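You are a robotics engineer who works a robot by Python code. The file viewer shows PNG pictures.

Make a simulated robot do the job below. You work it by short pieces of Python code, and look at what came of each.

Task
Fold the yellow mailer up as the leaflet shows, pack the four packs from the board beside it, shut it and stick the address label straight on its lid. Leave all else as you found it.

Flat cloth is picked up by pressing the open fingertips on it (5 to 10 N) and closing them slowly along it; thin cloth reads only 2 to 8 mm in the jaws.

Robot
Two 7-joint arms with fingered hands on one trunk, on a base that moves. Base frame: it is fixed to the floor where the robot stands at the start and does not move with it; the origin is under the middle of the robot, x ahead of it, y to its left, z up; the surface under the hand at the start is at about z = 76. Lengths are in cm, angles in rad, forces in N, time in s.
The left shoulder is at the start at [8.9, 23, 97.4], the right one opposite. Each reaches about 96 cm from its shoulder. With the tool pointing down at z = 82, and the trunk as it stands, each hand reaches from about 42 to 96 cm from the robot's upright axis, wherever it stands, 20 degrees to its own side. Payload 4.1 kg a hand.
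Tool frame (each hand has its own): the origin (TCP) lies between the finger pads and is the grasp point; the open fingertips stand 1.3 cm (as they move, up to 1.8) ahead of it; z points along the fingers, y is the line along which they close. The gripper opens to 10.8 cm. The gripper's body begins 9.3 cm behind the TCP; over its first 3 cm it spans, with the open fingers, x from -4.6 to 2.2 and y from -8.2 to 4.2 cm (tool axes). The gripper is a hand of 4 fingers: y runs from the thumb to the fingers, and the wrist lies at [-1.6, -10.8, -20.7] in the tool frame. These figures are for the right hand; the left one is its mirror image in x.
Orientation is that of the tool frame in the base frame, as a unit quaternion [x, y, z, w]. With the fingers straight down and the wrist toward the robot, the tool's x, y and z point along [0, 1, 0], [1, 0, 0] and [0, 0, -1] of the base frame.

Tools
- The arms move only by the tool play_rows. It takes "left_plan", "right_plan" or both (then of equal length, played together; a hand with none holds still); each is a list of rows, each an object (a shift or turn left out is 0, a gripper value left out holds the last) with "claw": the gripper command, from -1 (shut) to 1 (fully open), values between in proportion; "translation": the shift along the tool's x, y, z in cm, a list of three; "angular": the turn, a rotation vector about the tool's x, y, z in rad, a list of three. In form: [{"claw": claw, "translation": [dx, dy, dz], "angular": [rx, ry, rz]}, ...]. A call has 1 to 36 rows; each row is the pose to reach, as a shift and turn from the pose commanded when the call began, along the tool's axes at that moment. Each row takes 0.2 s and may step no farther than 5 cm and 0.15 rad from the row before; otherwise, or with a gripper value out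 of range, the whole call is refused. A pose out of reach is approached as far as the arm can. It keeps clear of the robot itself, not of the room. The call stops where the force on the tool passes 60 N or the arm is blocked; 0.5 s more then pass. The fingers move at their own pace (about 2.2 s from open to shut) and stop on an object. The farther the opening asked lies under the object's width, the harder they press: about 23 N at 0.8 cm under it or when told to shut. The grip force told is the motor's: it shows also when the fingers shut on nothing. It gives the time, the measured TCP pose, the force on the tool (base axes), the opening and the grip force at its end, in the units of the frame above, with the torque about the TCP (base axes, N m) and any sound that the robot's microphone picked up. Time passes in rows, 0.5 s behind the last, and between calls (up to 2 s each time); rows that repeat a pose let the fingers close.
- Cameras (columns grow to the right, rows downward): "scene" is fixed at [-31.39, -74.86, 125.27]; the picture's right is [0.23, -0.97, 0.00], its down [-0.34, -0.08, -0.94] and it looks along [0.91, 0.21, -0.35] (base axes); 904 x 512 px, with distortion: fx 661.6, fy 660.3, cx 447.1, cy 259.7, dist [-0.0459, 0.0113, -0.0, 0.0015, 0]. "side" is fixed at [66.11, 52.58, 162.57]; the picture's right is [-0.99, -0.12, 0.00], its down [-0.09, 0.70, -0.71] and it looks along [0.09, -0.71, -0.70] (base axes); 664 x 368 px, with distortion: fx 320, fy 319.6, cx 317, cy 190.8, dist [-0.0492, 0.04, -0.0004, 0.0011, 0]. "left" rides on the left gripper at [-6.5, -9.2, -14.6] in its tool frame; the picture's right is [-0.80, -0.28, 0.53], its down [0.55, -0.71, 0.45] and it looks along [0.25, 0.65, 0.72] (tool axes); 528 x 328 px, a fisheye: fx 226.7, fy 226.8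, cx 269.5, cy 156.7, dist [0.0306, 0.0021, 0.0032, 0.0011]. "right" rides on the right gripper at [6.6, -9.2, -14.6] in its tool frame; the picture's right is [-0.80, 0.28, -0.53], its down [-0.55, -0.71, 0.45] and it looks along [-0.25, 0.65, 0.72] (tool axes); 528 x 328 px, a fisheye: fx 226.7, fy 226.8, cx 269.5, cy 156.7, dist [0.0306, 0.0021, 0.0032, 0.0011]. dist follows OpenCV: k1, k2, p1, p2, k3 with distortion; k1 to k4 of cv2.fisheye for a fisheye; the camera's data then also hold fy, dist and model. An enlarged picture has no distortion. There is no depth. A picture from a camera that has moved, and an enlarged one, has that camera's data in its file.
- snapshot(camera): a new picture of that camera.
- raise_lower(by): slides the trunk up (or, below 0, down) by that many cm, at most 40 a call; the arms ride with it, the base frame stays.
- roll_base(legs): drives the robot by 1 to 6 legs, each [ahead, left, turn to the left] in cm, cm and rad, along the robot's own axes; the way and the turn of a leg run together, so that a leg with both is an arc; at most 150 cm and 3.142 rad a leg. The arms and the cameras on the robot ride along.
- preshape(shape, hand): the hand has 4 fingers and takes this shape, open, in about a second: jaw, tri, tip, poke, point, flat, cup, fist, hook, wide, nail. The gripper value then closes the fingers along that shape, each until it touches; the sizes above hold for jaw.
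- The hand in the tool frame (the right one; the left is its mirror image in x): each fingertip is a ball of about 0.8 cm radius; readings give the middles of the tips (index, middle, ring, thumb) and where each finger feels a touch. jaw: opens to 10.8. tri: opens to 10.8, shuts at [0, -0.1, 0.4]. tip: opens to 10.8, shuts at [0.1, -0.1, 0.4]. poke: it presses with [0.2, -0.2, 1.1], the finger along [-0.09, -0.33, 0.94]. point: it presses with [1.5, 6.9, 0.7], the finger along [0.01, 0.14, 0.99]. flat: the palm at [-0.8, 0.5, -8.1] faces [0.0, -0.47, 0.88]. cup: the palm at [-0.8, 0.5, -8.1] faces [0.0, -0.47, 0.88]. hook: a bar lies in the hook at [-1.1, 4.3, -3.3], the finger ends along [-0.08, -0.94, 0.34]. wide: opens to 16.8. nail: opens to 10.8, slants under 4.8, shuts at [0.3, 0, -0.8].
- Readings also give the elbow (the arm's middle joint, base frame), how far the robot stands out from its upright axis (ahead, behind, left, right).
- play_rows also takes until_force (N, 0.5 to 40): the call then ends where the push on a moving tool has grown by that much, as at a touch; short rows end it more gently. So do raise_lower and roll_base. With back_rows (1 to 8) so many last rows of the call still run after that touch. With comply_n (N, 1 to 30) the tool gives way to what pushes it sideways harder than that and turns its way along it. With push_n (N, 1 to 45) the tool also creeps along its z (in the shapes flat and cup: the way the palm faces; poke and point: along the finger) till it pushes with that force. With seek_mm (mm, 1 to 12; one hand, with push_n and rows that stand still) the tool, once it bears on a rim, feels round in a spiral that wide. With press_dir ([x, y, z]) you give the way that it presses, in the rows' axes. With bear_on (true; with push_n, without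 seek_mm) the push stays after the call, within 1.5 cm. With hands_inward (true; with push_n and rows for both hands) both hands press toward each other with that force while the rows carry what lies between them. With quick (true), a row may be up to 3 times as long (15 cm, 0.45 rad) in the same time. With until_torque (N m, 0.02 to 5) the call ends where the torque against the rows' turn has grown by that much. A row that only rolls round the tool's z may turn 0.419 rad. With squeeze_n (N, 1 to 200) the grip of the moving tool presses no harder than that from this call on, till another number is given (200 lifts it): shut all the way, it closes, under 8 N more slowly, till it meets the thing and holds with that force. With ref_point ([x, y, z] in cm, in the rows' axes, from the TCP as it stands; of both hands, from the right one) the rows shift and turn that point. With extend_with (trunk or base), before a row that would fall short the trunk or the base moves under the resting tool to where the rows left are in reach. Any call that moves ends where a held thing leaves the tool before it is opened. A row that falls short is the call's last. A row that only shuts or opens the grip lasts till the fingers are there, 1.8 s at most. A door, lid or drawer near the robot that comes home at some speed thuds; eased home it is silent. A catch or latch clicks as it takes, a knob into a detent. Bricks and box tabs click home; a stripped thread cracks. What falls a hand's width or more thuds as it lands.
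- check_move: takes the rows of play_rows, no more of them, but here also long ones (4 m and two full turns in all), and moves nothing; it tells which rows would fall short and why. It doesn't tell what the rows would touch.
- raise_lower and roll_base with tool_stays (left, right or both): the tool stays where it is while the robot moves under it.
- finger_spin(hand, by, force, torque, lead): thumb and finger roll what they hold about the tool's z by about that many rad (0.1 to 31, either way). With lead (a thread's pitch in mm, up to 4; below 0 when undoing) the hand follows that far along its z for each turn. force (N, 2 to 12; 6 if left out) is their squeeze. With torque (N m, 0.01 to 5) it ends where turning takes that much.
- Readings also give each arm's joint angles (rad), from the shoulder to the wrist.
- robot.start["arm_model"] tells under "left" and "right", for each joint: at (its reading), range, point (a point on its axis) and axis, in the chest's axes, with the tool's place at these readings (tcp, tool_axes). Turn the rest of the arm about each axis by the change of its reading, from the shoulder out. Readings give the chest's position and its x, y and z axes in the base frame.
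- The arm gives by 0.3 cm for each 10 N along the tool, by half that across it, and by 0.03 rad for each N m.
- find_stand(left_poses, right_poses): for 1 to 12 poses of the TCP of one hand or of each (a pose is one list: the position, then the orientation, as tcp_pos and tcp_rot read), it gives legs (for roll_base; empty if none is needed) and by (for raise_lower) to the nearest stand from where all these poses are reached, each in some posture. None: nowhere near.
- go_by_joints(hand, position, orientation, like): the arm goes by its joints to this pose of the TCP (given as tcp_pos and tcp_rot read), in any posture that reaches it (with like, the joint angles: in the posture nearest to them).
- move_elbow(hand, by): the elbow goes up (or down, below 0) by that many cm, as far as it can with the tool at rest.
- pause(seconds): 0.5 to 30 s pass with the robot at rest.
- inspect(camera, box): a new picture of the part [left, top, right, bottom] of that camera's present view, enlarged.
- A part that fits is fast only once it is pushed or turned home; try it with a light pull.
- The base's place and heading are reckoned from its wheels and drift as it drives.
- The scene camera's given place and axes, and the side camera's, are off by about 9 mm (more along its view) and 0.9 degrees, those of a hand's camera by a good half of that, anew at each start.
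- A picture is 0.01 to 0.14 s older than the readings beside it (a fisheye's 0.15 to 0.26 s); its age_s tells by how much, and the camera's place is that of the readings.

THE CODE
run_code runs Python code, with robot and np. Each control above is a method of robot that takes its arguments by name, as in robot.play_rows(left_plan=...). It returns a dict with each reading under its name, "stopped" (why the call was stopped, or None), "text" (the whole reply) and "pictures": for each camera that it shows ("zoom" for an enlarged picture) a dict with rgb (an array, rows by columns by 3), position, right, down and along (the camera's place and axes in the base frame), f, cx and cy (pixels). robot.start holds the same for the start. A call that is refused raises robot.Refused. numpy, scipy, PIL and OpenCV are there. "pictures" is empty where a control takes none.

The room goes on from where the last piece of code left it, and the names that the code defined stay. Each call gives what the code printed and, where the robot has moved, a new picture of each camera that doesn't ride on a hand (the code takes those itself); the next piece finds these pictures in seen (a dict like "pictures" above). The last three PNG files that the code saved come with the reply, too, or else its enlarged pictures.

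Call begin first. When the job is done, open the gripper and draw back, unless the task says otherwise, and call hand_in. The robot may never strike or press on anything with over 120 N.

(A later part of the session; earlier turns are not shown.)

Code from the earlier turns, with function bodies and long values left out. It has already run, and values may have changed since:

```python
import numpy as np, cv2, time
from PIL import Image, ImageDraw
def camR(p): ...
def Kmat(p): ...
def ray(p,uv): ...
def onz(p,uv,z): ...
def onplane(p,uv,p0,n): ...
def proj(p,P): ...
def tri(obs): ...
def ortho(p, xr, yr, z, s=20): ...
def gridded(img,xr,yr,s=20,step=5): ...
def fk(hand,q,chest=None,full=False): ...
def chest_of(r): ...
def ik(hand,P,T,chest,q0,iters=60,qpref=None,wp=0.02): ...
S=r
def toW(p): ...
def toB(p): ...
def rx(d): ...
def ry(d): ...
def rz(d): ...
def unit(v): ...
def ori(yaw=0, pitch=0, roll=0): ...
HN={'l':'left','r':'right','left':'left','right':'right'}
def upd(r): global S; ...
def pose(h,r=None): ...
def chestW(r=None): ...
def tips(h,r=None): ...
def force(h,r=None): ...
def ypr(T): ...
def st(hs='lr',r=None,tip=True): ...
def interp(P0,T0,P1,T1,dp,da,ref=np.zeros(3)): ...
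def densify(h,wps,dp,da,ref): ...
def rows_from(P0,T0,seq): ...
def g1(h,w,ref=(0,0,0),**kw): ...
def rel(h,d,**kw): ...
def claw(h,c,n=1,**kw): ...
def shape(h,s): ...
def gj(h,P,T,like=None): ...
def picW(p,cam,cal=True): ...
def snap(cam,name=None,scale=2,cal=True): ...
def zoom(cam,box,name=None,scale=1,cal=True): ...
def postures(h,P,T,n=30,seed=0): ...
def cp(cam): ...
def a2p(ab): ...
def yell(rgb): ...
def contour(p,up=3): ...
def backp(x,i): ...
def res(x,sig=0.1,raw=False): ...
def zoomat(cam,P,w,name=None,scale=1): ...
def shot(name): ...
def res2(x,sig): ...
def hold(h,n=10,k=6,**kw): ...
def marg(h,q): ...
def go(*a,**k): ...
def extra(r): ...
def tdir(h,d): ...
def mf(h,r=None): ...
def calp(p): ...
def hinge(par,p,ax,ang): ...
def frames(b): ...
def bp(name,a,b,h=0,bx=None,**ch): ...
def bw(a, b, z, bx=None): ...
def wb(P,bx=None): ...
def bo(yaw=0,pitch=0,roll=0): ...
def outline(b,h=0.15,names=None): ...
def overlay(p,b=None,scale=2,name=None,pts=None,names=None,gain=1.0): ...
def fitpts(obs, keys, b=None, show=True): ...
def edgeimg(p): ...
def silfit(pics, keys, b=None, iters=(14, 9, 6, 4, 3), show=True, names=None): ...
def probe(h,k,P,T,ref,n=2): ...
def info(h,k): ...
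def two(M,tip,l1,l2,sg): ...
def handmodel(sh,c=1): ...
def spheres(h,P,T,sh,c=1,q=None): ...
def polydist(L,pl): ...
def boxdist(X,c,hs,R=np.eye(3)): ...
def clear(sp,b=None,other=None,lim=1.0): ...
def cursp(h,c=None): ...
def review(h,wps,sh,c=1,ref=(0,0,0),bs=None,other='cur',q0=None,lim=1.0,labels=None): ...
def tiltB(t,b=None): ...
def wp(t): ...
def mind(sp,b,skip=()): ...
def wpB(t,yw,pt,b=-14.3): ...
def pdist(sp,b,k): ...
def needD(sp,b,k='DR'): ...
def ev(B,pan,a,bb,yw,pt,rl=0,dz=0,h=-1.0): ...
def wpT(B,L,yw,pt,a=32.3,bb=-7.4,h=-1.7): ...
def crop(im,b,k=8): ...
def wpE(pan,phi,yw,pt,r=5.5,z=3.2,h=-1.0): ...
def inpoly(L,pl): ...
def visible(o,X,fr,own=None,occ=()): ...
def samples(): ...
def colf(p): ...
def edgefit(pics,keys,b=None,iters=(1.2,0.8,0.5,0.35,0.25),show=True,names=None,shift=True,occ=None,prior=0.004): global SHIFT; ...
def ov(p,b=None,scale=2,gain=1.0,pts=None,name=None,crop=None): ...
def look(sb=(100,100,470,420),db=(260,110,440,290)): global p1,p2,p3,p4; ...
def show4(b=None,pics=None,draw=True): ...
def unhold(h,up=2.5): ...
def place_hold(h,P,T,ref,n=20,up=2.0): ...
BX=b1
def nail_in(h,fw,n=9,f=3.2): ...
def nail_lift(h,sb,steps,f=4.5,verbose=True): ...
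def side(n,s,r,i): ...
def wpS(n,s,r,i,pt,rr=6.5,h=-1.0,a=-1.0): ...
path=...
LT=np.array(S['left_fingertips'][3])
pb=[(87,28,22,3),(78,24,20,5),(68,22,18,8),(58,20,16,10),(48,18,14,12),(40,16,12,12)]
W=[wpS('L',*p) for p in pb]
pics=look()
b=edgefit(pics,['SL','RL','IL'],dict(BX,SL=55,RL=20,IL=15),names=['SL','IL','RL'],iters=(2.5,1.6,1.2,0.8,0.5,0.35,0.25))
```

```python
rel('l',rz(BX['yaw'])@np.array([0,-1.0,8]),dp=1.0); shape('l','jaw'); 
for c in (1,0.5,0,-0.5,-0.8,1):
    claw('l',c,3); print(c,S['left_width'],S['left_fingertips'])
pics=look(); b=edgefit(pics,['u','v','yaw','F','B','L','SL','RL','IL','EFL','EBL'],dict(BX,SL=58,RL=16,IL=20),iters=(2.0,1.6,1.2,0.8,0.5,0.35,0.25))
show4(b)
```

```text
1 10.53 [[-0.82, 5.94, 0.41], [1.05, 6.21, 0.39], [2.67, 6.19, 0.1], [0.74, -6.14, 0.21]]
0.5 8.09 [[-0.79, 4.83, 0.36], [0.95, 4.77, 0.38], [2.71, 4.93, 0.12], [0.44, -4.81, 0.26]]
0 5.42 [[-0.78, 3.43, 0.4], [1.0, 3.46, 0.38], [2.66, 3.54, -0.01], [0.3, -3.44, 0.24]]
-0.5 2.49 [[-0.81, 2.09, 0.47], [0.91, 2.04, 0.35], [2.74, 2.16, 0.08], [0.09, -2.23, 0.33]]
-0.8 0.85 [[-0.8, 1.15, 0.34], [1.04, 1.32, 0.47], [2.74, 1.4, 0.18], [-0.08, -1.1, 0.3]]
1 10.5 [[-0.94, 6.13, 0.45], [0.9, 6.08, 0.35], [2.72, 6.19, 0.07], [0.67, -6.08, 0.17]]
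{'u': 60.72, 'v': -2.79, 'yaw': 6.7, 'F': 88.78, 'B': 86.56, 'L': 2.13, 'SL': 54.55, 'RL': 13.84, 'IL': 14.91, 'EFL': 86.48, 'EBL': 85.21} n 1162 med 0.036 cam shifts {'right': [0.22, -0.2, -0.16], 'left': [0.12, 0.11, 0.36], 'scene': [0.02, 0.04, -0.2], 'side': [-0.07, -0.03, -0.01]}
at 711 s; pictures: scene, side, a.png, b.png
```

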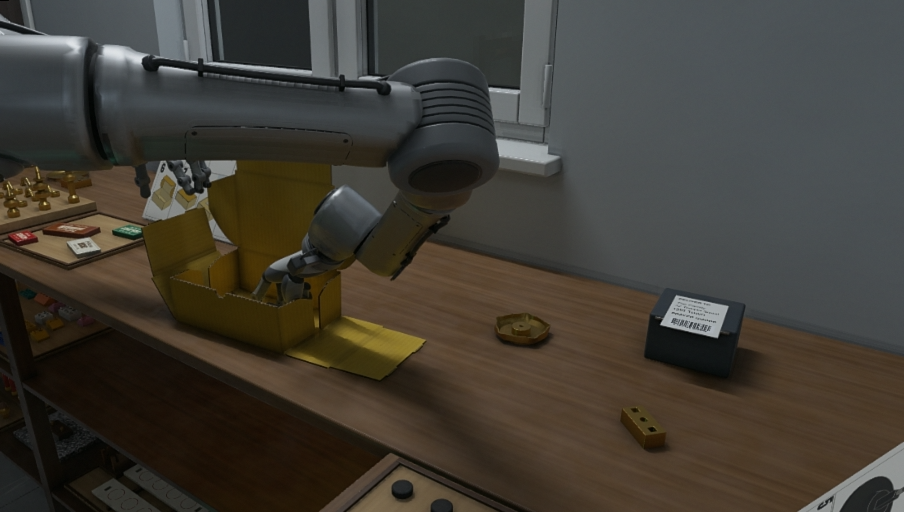

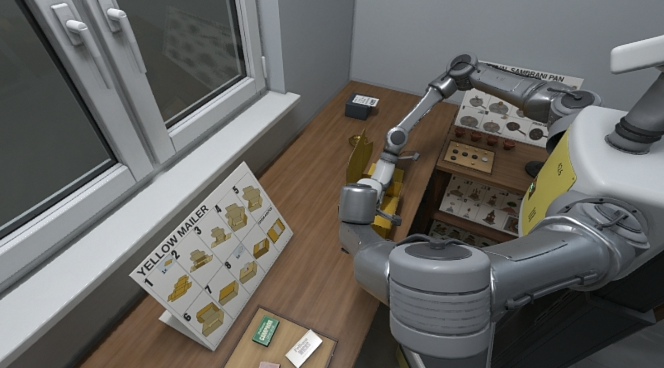

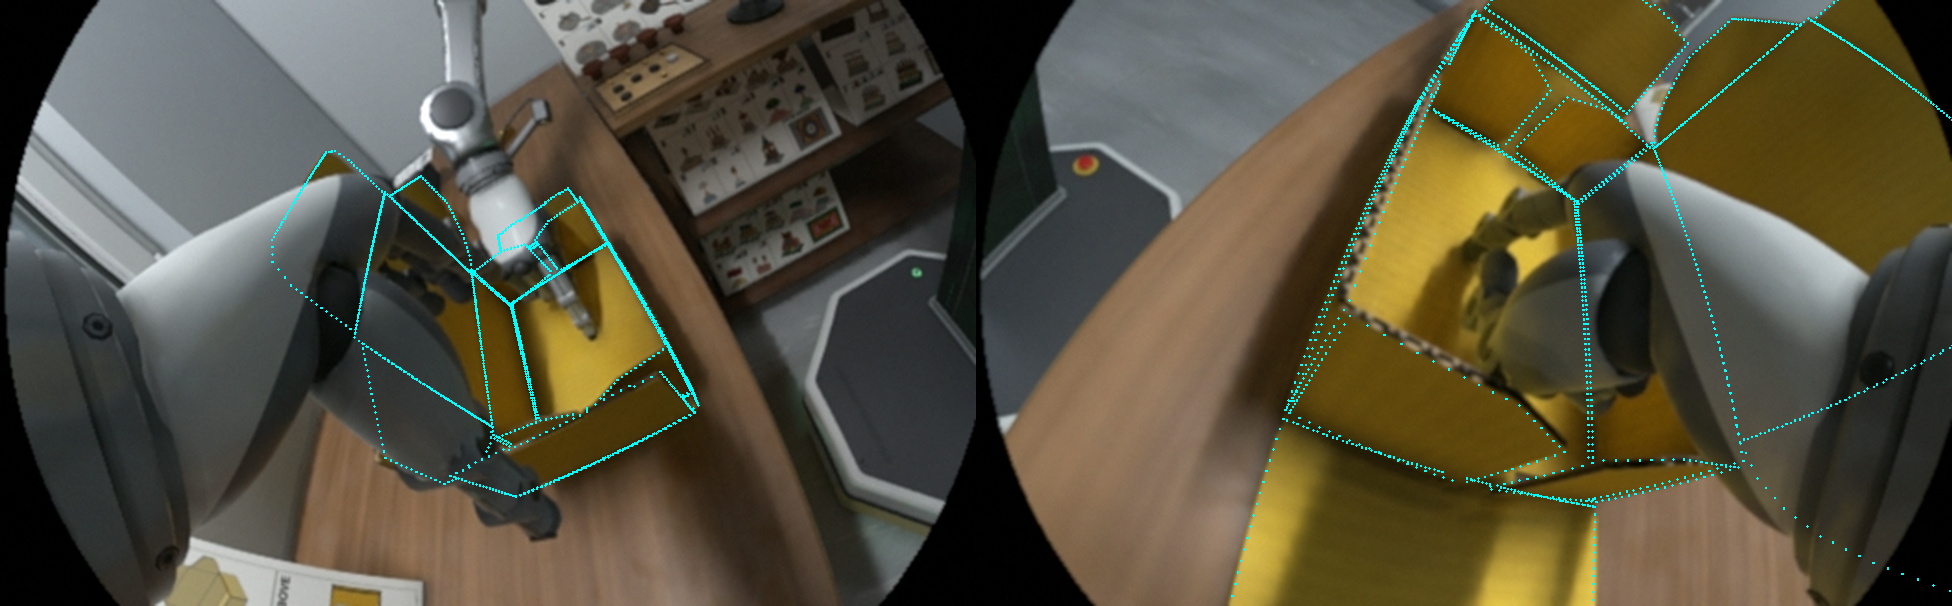

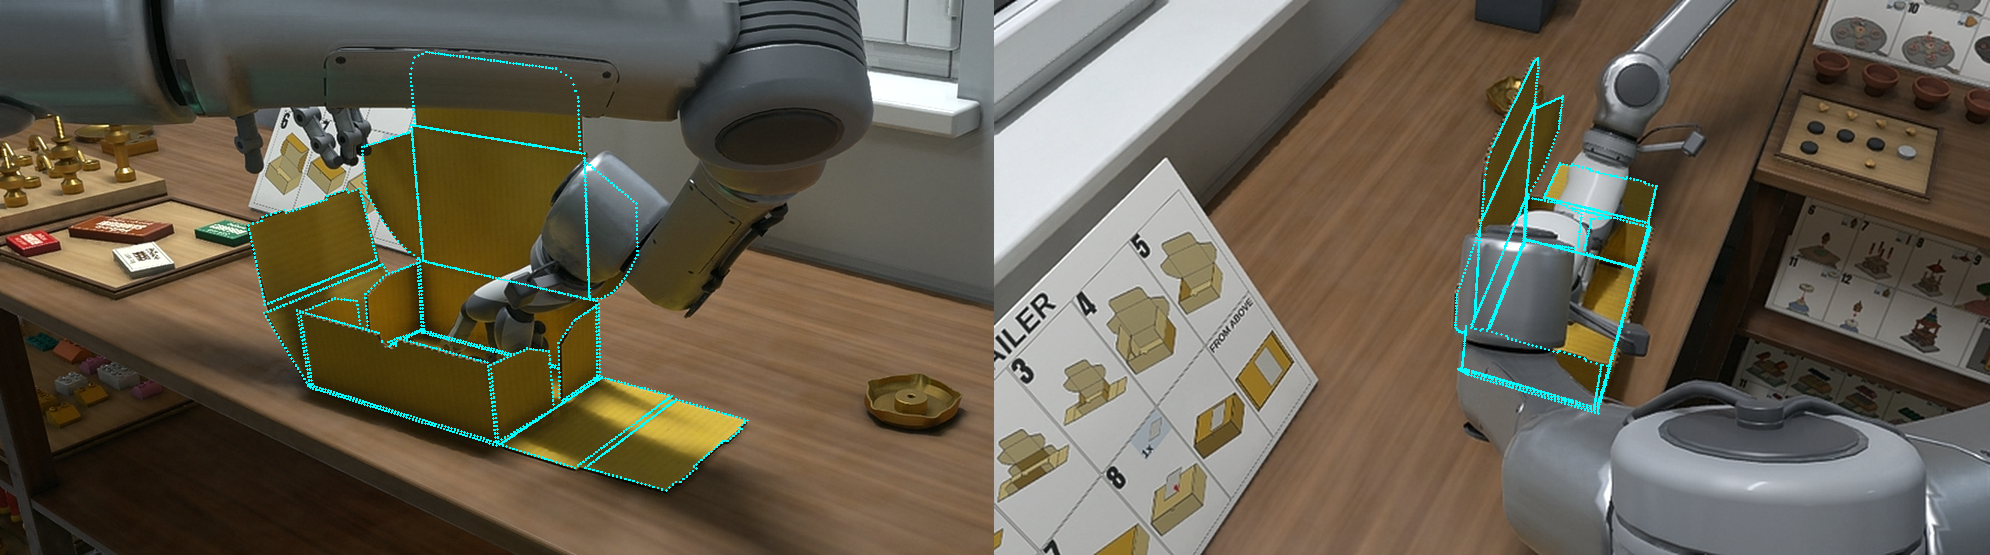

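```python
BX.update({k:b[k] for k in ['u','v','yaw','F','B','L','SL','RL','IL','EFL','EBL']})
def jy(c): return 0.8+2.65*(c+1)
def wpJ(n,s,r,i,rr,pt,c=None,gap=0.0,a=-1.3,yw=90):
    sb=1 if n=='L' else -1
    Fp=wb(bp('I'+n,a,sb*(19.85+rr),-0.95,**side(n,s,r,i)))
    if c is None:
        sep=(11.33+0.15+0.8+gap-sb*Fp[1])/np.cos(np.radians(pt)); c=(sep/2-0.8)/2.65-1
    T=bo(-sb*yw,pt); P=bw(*Fp)-T@np.array([0,jy(c),0.35])
    return (P,T,float(np.clip(c,-1,1)))
def xsec(h,wps,bs,sh,name='c.png',n='L',cols=5,other=None,s=13):
    ims=[]
    for w,b_ in zip(wps,bs):
        im=Image.new('RGB',(30*s,26*s),(255,255,255));d=ImageDraw.Draw(im);sb=1 if n=='L' else -1
        f=lambda q:((24-sb*q[1])*s,(25-q[2])*s)
        d.line([(0,25*s),(30*s,25*s)],fill=(0,0,0))
        for sp,col in ((spheres(h,w[0],w[1],sh,w[2] if len(w)>2 else 1),(0,0,255)),(other,(0,160,0))):
            if sp is None: continue
            for X,R_ in zip(wb(sp[0]),sp[1]):
                x,y=f(X);d.ellipse([x-R_*s,y-R_*s,x+R_*s,y+R_*s],outline=col)
        for k,X in outline(b_,0).items():
            if k in('base','S'+n,'R'+n,'I'+n,'EF'+n): d.line([f(q) for q in wb(np.vstack([X,X[:1]]))],fill=(220,120,0),width=3)
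        ims.append(np.array(im))
    while len(ims)%cols: ims.append(ims[0]*0+255)
    Image.fromarray(np.vstack([np.hstack(ims[i:i+cols]) for i in range(0,len(ims),cols)])).save(name)
RJ=[(48,13,13,6.2,22,0.55),(60,15,15,6.2,22,0.55),(72,17,16,6.2,22,0.55),(82,20,18,6.2,22,0.55),(88,25,22,6.2,24,0.55),(88,33,29,6.2,26,0.55),(88,40,36,6.2,26,0.55),(89,47,43,6.2,24,None,0.3),
 (90,53,48,6.1,20,None,0.1),(90,59,53,6.0,15,None,0.1),(90,65,58,5.8,10,None,0.1),(90,70,63,5.6,6,None,0.05),(90,75,68,5.4,3,None,0.05),(90,79,73,5.2,1,None,0.05),(90,83,77,5.1,0,None,0.0),(90,86,82,5.0,0,None,0.0),(90,88,86,5.0,0,None,0),(90,90,90,5.0,0,None,0)]
WJ=[wpJ('L',*p) for p in RJ]; BJ=[dict(BX,**side('L',*p[:3])) for p in RJ]
q=None
for p,w,b_ in zip(RJ,WJ,BJ):
    print(wb(w[0]),'c %.2f'%w[2],end=' '); q=review('l',[w],'jaw',w[2],bs=[b_],q0=q,labels=[str(p[:3])],lim=1.2)
xsec('l',WJ,BJ,'jaw',cols=6,other=cursp('r'),s=11)
```

```text
[-1.3  24.2  10.76] c 0.55 (48, 13, 13) ok m0.56 j4 q6 0.5 ez117 IL:mid3 -0.3,ring3 -0.1
[-1.3  21.05 12.29] c 0.55 (60, 15, 15) ok m0.54 j4 q6 0.5 ez117 IL:idx3 -0.0,mid3 -0.0
[-1.3  17.75 13.01] c 0.55 (72, 17, 16) ok m0.53 j4 q6 0.4 ez116 IL:idx3 -0.0,mid3 -0.0
[-1.3  14.67 12.91] c 0.55 (82, 20, 18) ok m0.54 j4 q6 0.4 ez115 IL:idx3 -0.0,mid3 -0.0
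[-1.3  12.23 11.99] c 0.55 (88, 25, 22) ok m0.56 j4 q6 0.3 ez113 IL:idx3 -0.0,mid3 -0.0
[-1.3  10.9  10.65] c 0.55 (88, 33, 29) ok m0.59 j4 q6 0.3 ez110 IL:mid3 -0.0,idx3 -0.0
[-1.3  10.03  9.3 ] c 0.55 (88, 40, 36) ok m0.61 j4 q6 0.3 ez109 IL:idx3 -0.0,mid3 -0.0
[-1.3   8.82  8.09] c 0.31 (89, 47, 43) ok m0.63 j4 q6 0.3 ez109 EBL:th3 1.1 | EFL:th3 0.3 | SL:th3 0.2 | RL:th3 0.8 | IL:idx3 -0.0,mid3 -0.0
[-1.3   8.6   7.06] c 0.26 (90, 53, 48) ok m0.64 j4 q6 0.3 ez111 EBL:th3 1.0 | EFL:th3 0.1 | SL:th3 0.1,th2 0.9 | RL:th3 0.9,th2 1.0 | IL:mid3 -0.0,idx3 -0.0
[-1.3   8.68  6.28] c 0.18 (90, 59, 53) ok m0.65 j4 q6 0.2 ez113 EBL:th3 1.0 | EFL:th3 0.1,th2 1.1 | SL:th3 0.1,th2 0.7 | RL:th3 0.8,th2 0.8 | IL:idx3 -0.0,mid3 -0.0
[-1.3   8.9   5.61] c 0.06 (90, 65, 58) ok m0.66 j4 q6 0.2 ez116 EBL:th3 1.0 | EFL:th3 0.0,th2 0.8 | SL:th3 0.1,th2 0.6 | RL:th2 0.7,th3 0.7 | IL:idx3 -0.0,mid3 -0.0
[-1.3   9.16  5.08] c -0.08 (90, 70, 63) ok m0.57 j3 q6 0.2 ez118 EBL:th3 0.9 | EFL:th3 -0.0,th2 0.6 | SL:th3 0.0,th2 0.4 | RL:th2 0.6,th3 0.7 | IL:idx3 -0.0,mid3 -0.0
[-1.3  9.5  4.6] c -0.22 (90, 75, 68) ok m0.51 j3 q6 0.2 ez120 EBL:th3 0.9 | EFL:th3 -0.0,th2 0.5 | SL:th3 0.0,th2 0.4 | RL:th2 0.5,th3 0.7 | IL:idx3 -0.0,mid3 -0.0
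[-1.3   9.84  4.25] c -0.36 (90, 79, 73) ok m0.47 j3 q6 0.2 ez120 EBL:th3 0.9 | EFL:th3 -0.0,th2 0.4 | SL:th3 0.0,th2 0.4 | RL:th2 0.6,th3 0.8 | IL:idx3 -0.0,mid3 -0.0
[-1.3  10.13  3.92] c -0.49 (90, 83, 77) ok m0.46 j3 q6 0.2 ez121 EBL:th3 0.9 | EFL:th3 -0.1,th2 0.4 | SL:th3 -0.0,th2 0.4 | RL:th2 0.6,th3 1.0 | IL:idx3 -0.0,mid3 -0.0
[-1.3  10.46  3.66] c -0.62 (90, 86, 82) ok m0.48 j3 q6 0.2 ez120 EBL:th3 0.8 | EFL:th3 -0.1,th2 0.5 | SL:th3 -0.1,th2 0.6 | RL:th2 0.8 | IL:idx3 -0.0,mid3 -0.0
[-1.3  10.71  3.45] c -0.71 (90, 88, 86) ok m0.49 j3 q6 0.2 ez120 EBL:th3 0.8 | EFL:th3 -0.1,th2 0.6 | SL:th3 -0.1,th2 0.6 | RL:th2 0.9 | IL:mid3 -0.0,idx3 -0.0
[-1.3  10.97  3.3 ] c -0.81 (90, 90, 90) ok m0.51 j3 q6 0.2 ez120 EBL:th3 0.8,ring3 0.8 | EFL:th3 -0.1,idx3 0.7 | SL:th3 -0.0,mid3 0.7 | RL:th2 1.1 | IL:mid3 0.0,idx3 0.0
at 711 s; pictures: c.png
```

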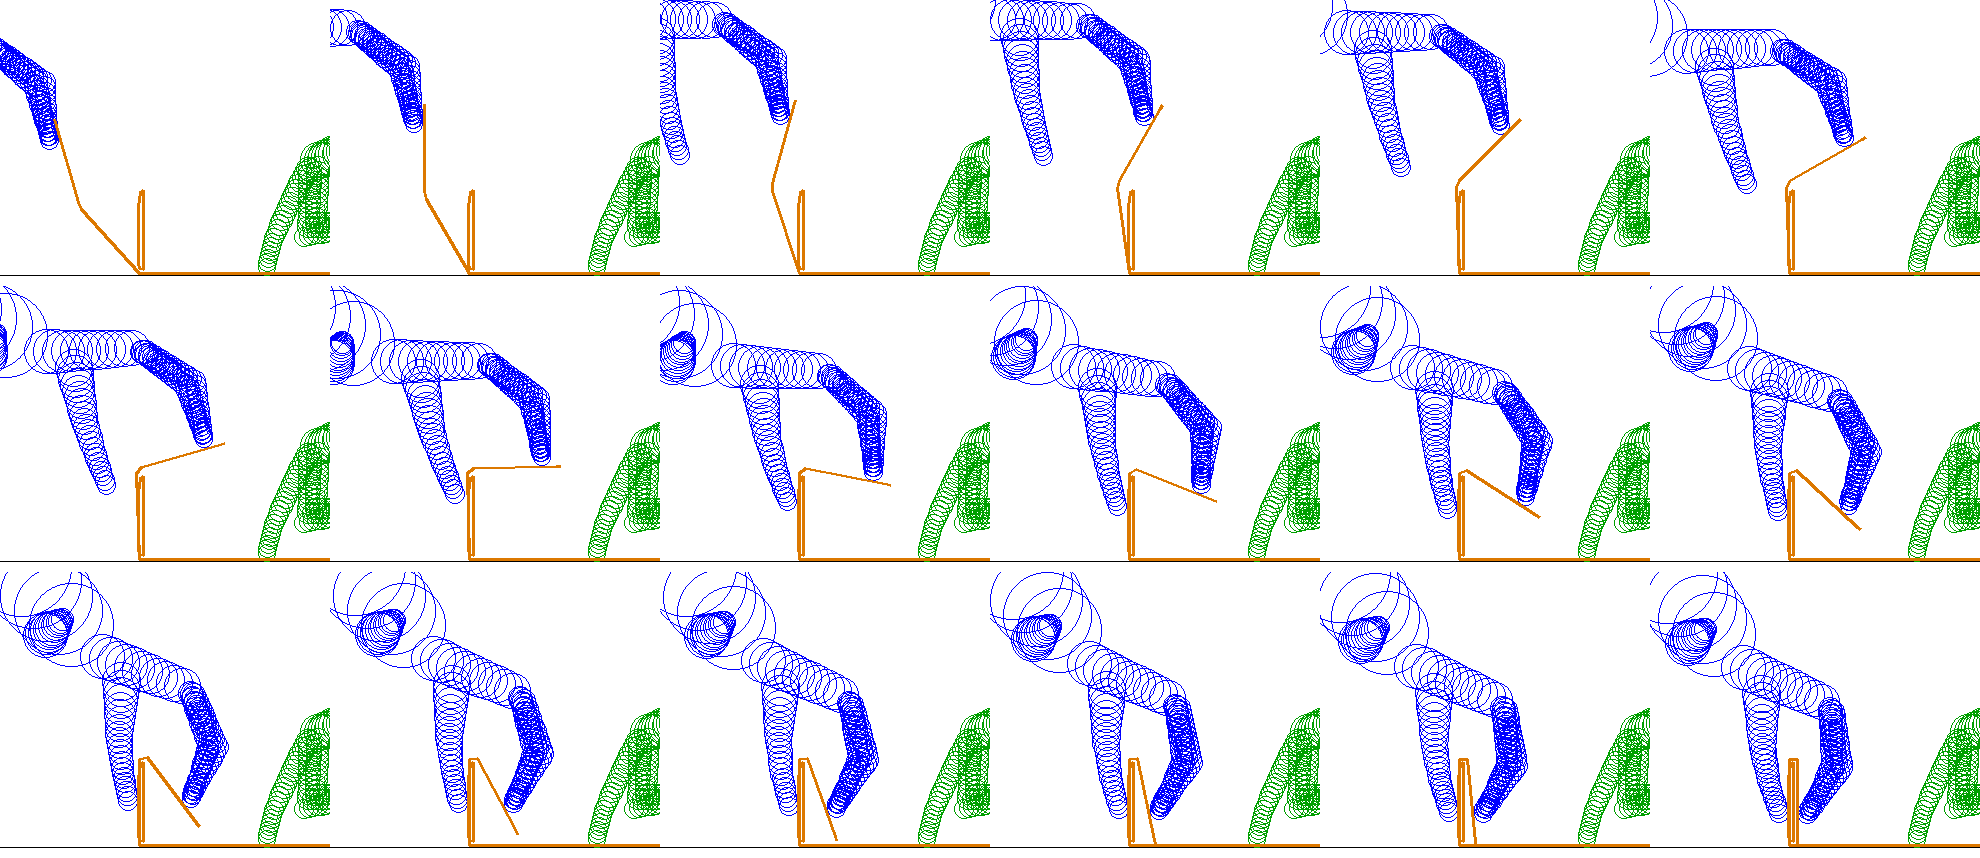

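```python
def infoJ(h,lab=''):
    t=S.get(HN[h]+'_touch'); tp=wb(tips(h))
    print(lab,'mid',tp[1],'th',tp[3],'w',S[HN[h]+'_width'],'gf',S[HN[h]+'_grip_force'],'F',(mf(h)@rz(BX['yaw'])).round(1),'oth',(mf('l' if h=='r' else 'r')@rz(BX['yaw'])).round(1),'touch',''.join('-' if x is None else 'x' for x in t) if t else None,[l for l in extra(S) if 'sound' in l or 'hear' in l or 'click' in l],S['stopped'] or '')
w0=wpJ('L',44,13,13,6.2,22,0.55)
up=(w0[0]+[0,0,7],w0[1],0.55)
review('l',[up,w0],'jaw',0.55,lim=1.5)
go(l=[up],dp=2); go(l=[w0],dp=1.5,hold=2); infoJ('l')
for p,w in zip(RJ[1:7],WJ[1:7]):
    go(l=w,dp=0.7,hold=2); infoJ('l',p[:3])
    if np.linalg.norm(mf('l'))>7: break
pics=look(); b=edgefit(pics,['SL','RL','IL'],dict(BX,SL=88,RL=40,IL=36),iters=(1.2,0.8,0.5,0.35,0.25))
show4(b)
```

```text
0 ok m0.51 j4 q6 0.6 ez121 
1 ok m0.60 j4 q6 0.6 ez115 
 mid [-0.32 20.64 11.36] th [-0.73 29.76  7.9 ] w 8.38 gf 0.0 F [ 0.1  0.1 -0.3] oth [-1.  -0.7 22.2] touch None [] 
(60, 15, 15) mid [-0.28 16.16 13.84] th [-0.69 25.28 10.38] w 8.38 gf 0.0 F [-0.2 -0.3  0. ] oth [-0.3 -1.  22.8] touch None [] 
(72, 17, 16) mid [-0.4  13.21 14.38] th [-0.87 22.29 10.84] w 8.38 gf 0.1 F [0.1 0.  0.2] oth [-0.9 -0.4 22. ] touch None [] 
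(82, 20, 18) mid [-0.31  9.92 14.51] th [-0.72 19.01 10.96] w 8.37 gf 0.1 F [0.5 0.1 0. ] oth [-0.9 -0.3 22.7] touch None [] 
(88, 25, 22) mid [-0.32  7.71 13.45] th [-0.69 16.79  9.54] w 8.38 gf 0.0 F [0.2 0.5 0.7] oth [-0.7 -0.9 22.2] touch x--- [] 
(88, 33, 29) mid [-0.35  5.94 12.58] th [-0.76 15.    8.25] w 8.53 gf 0.0 F [0.1 1.1 1. ] oth [-0.3 -0.  22.3] touch -x-- [] 
(88, 40, 36) mid [-0.28  5.26 11.22] th [-0.7  14.27  6.88] w 8.44 gf 0.1 F [-0.1 -0.4  1.8] oth [-0.4 -0.4 22.6] touch -x-- [] 
{'SL': 90.85, 'RL': 63.32, 'IL': 7.44} n 1350 med 0.037 cam shifts {'right': [0.23, -0.15, -0.27], 'left': [-0.11, 0.05, 0.21], 'scene': [0.16, 0.13, -0.29], 'side': [-0.04, -0.07, -0.1]}
at 724 s; pictures: scene, side, a.png, b.png
```

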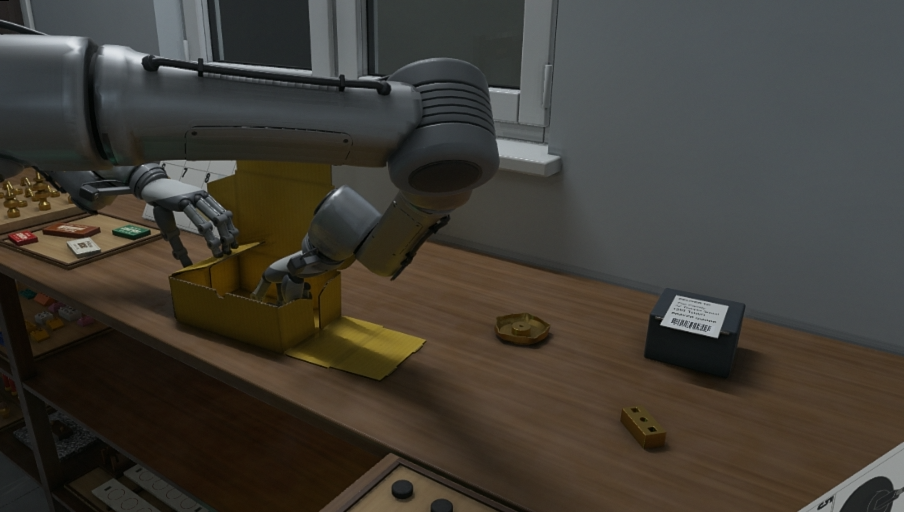

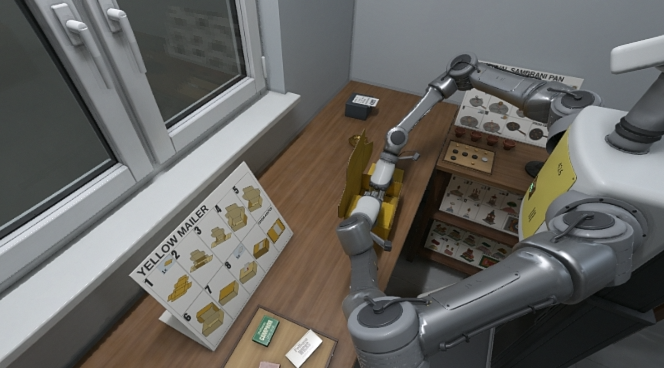

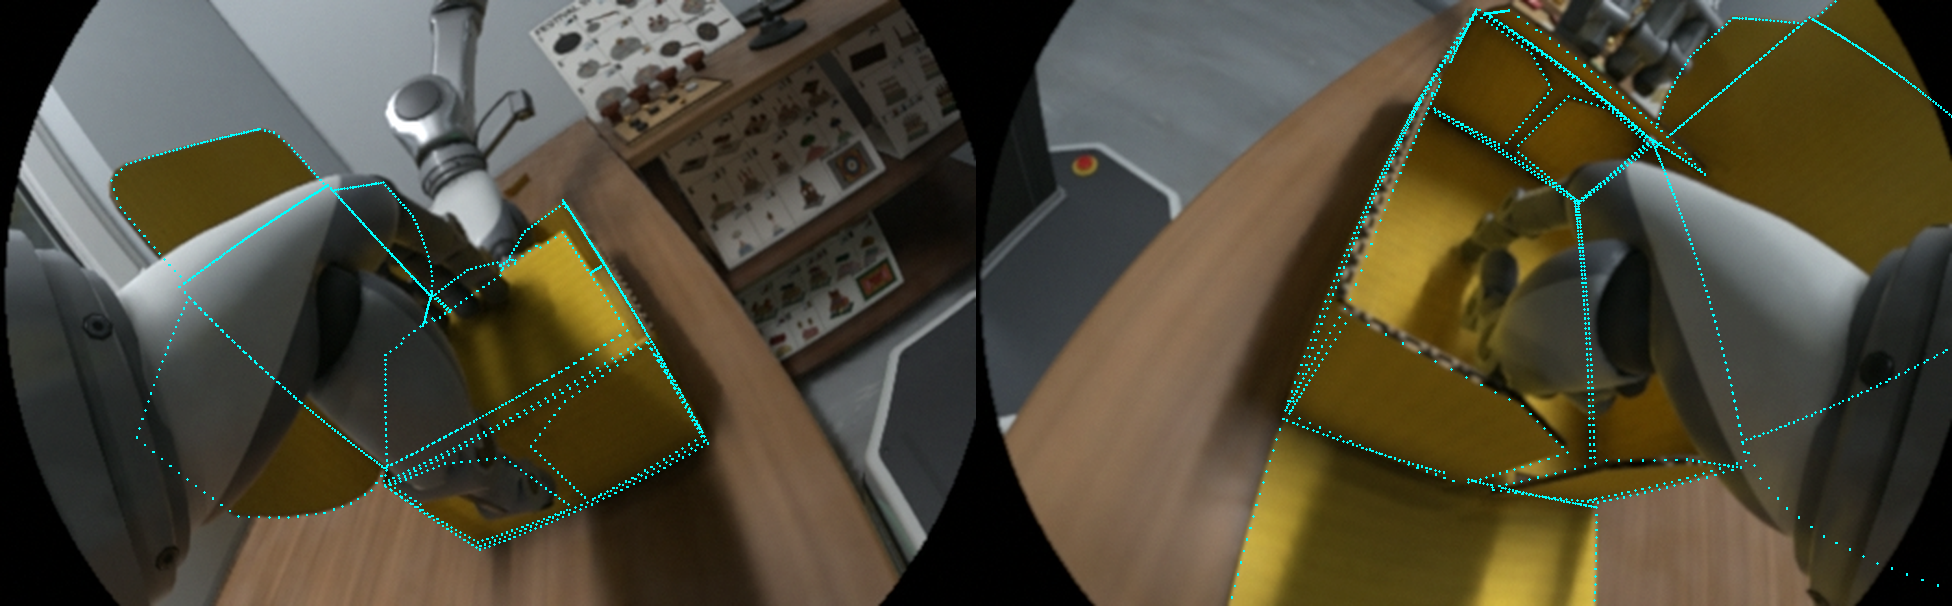

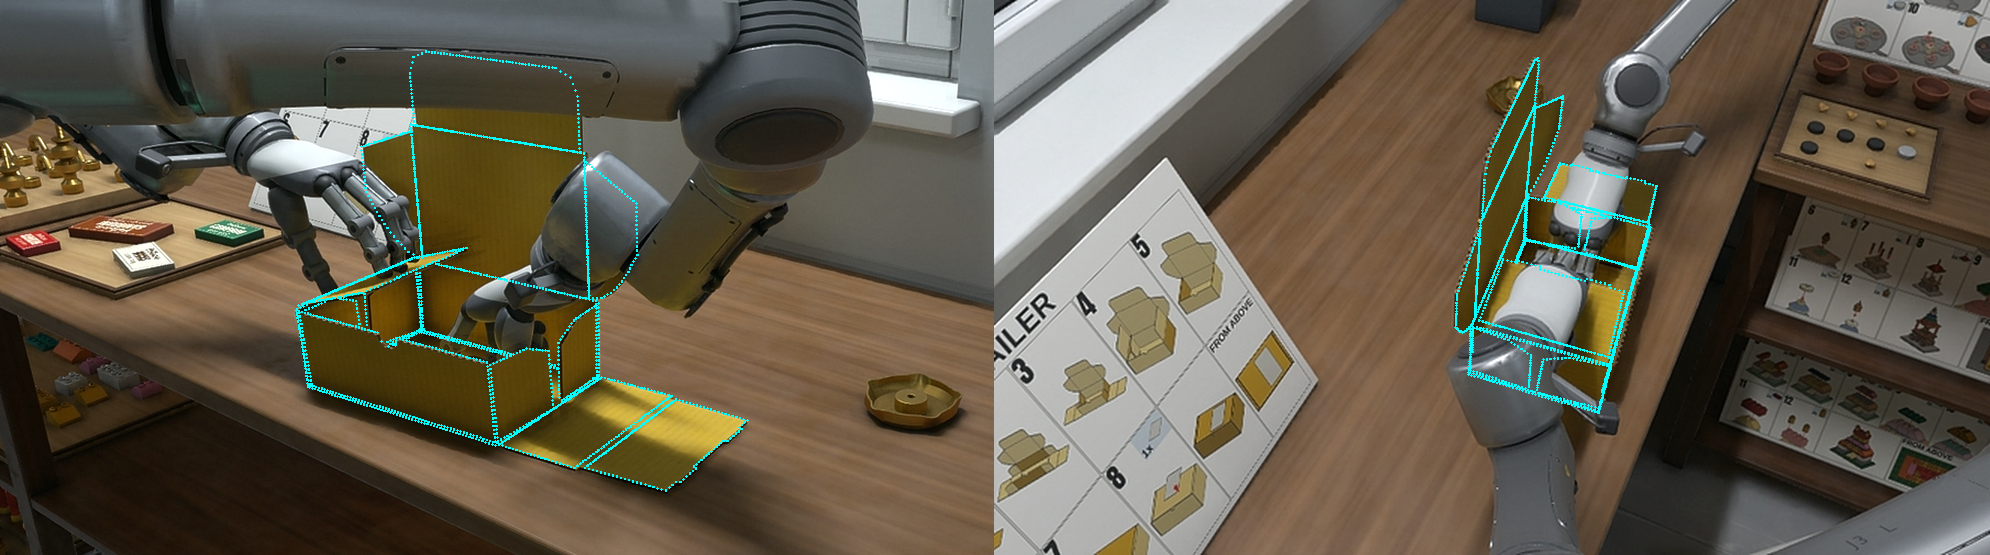

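```python
for p,w in zip(RJ[7:13],WJ[7:13]):
    go(l=w,dp=0.5,hold=3); infoJ('l',p[:3])
    if np.linalg.norm(mf('l'))>9: break
pics=look(); b=edgefit(pics,['u','v','yaw','SL','RL','IL'],dict(BX,**side('L',*p[:3])),iters=(1.2,0.8,0.5,0.35,0.25))
show4(b,draw=False)
```

```text
(89, 47, 43) mid [-0.21  4.78  9.36] th [-0.79 12.86  5.93] w 7.26 gf 0.0 F [0.1 1.3 1.4] oth [-0.7  0.  22.5] touch -x-- [] 
(90, 53, 48) mid [-0.39  4.53  8.19] th [-0.95 12.49  5.46] w 6.94 gf 0.0 F [0.1 0.6 1. ] oth [-0.8  0.  22.1] touch -x-- [] 
(90, 59, 53) mid [-0.25  4.61  6.87] th [-0.79 12.33  4.95] w 6.38 gf 0.1 F [-0.1  0.9  1.2] oth [-0.1 -0.3 22.7] touch -x-- [] 
(90, 65, 58) mid [-0.25  5.73  5.7 ] th [-0.9  12.34  4.67] w 5.03 gf 1.0 F [0.5 0.5 1.7] oth [-0.5  0.  22.1] touch xx-x [] 
(90, 70, 63) mid [-0.41  5.63  5.07] th [-1.01 12.3   4.5 ] w 5.0 gf 0.1 F [-0.5  0.2  1.6] oth [-0.1  0.2 21.8] touch xxxx [] 
(90, 75, 68) mid [-0.43  6.87  4.3 ] th [-1.18 12.08  4.05] w 3.8 gf 2.5 F [-0.2  2.2  2.7] oth [-0.5  0.7 22.1] touch xx-x [] 
{'u': 60.65, 'v': -2.86, 'yaw': 6.8, 'SL': 90.88, 'RL': 75.77, 'IL': 69.12} n 1120 med 0.036 cam shifts {'right': [0.15, -0.18, -0.18], 'left': [-0.14, -0.11, 0.13], 'scene': [0.15, 0.14, -0.34], 'side': [-0.15, -0.09, -0.01]}
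at 732 s; pictures: scene, side, a.png, b.png
```

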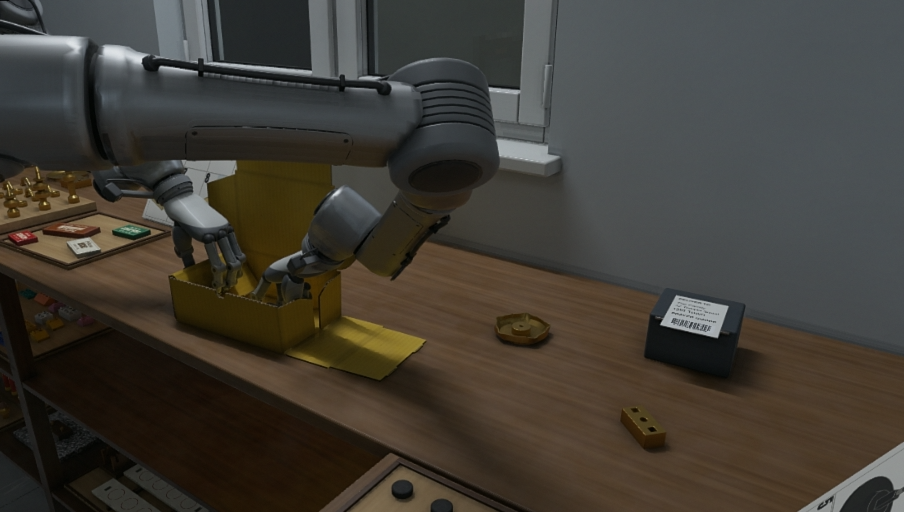

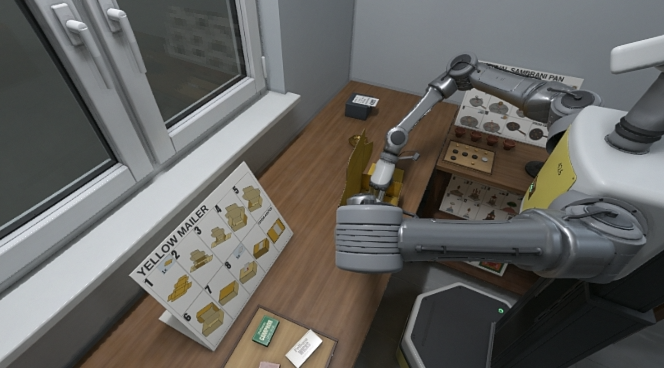

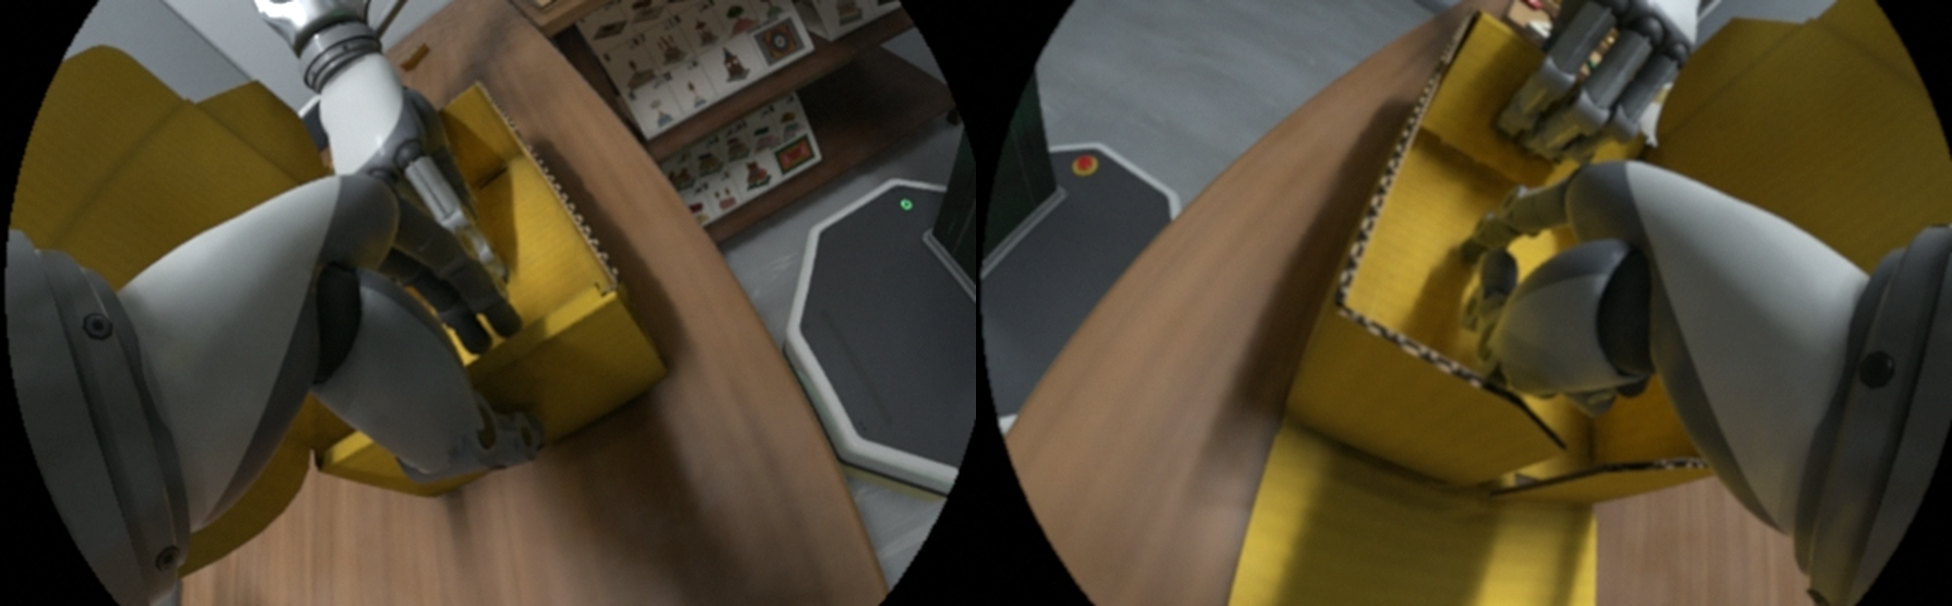

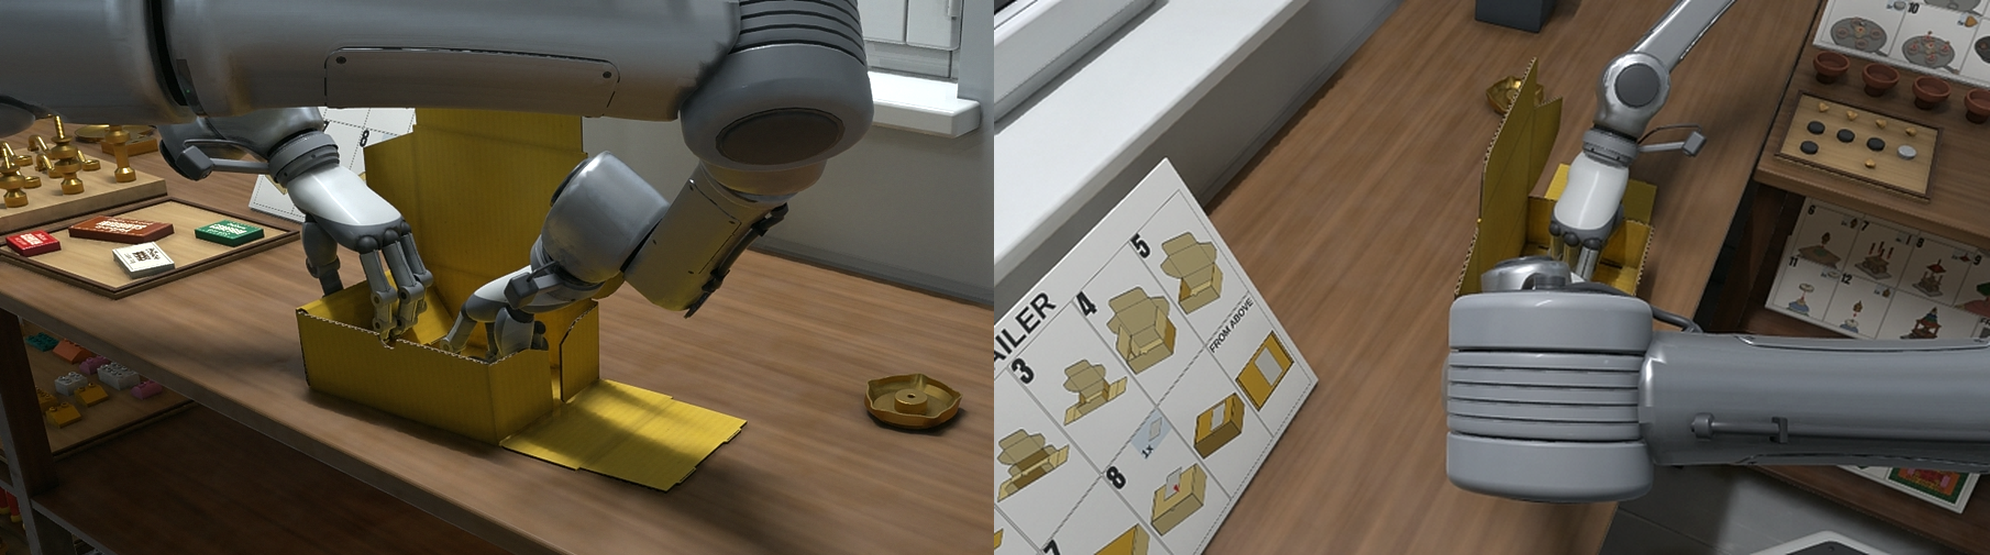

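```python
db=rz(BX['yaw'])@np.array([0,0.05,0])
for p,w in zip(RJ[13:],WJ[13:]):
    go(l=(w[0]+db,w[1],w[2]),dp=0.5,hold=3,squeeze_n=20); infoJ('l',p[:3])
    if np.linalg.norm(mf('l'))>10: break
print(S['text'])
pics=look(); show4(b,draw=False)
```

```text
(90, 79, 73) mid [-0.34  7.15  3.87] th [-1.27 12.14  3.94] w 3.24 gf 1.1 F [1.  6.  2.9] oth [-0.2 -0.  23.1] touch x-xx [] 
(90, 83, 77) mid [-0.26  7.9   3.43] th [-1.17 12.08  3.59] w 2.82 gf 1.6 F [0.6 2.3 3. ] oth [-0.1  0.6 22.3] touch x--x [] 
(90, 86, 82) mid [-0.27  8.61  3.45] th [-1.18 12.15  3.63] w 2.26 gf 8.8 F [ 1.8 -2.6  3. ] oth [ 0.1  0.7 22.4] touch xxxx [] 
(90, 88, 86) mid [-0.45  8.72  3.48] th [-1.28 12.06  3.51] w 2.25 gf 19.8 F [ 2.9 -3.  10.6] oth [ 0.2  0.4 22. ] touch xxxx [] 
clock: 737.9
left_tcp_pos: [57.15, -13.29, 79.82]
left_tcp_rot: [0.993, -0.121, 0.001, 0.006]
left_force: [1.0, -3.5, 10.4]
left_mean force: [2.06, -3.64, 10.58]
left_wrist_torque: [-0.11, 0.02, -0.04]
left_width: 2.25
left_grip_force: 19.8
left_shape: jaw
left_fingertips: [[-0.82, 1.89, 0.43], [0.86, 1.87, 0.28], [2.63, 1.9, 0.04], [0.03, -1.47, 0.21]]
left_touch: [[-0.86, 1.39, 0.55], [0.85, 1.35, 0.56], [2.67, 1.26, 0.24], [0.0, -0.93, 0.2]]
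left_joint angles: [1.611, 0.902, -2.262, 2.014, 0.154, -0.01, 1.168]
left_elbow: [61.71, 22.16, 123.34]
right_tcp_pos: [53.15, -30.54, 76.45]
right_tcp_rot: [0.206, 0.978, 0.025, 0.004]
right_force: [-0.1, 0.8, 21.8]
right_mean force: [0.3, 0.36, 22.02]
right_still pressing with: 22
right_wrist_torque: [1.57, -0.27, -0.02]
right_width: 0.0
right_grip_force: 0.1
right_shape: point
right_fingertips: [[1.46, 6.82, -0.02], [-1.08, -0.84, -6.2], [-2.74, -0.99, -6.89], [1.04, 3.46, -2.87]]
right_touch: [[1.72, 7.17, 0.49], -, -, -]
right_joint angles: [1.267, 0.965, -1.84, 1.682, -0.822, 0.396, 1.901]
right_elbow: [27.9, -60.55, 113.72]
left joints allow a turn about the tool's z of: [4.014, -2.443]
trunk travel left (down, up): [-66.5, 27.5]
robot x, y, heading: [7.62, -2.39, -0.356]
stands out: [60.8, 28.9, 50.3, 55.4]
chest position: [7.73, -2.92, 115.98]
chest axes: [[0.9369, -0.3495, -0.002], [0.3495, 0.9369, 0.0005], [0.0017, -0.0012, 1.0]]
at 738 s; pictures: scene, side, a.png, b.png
```

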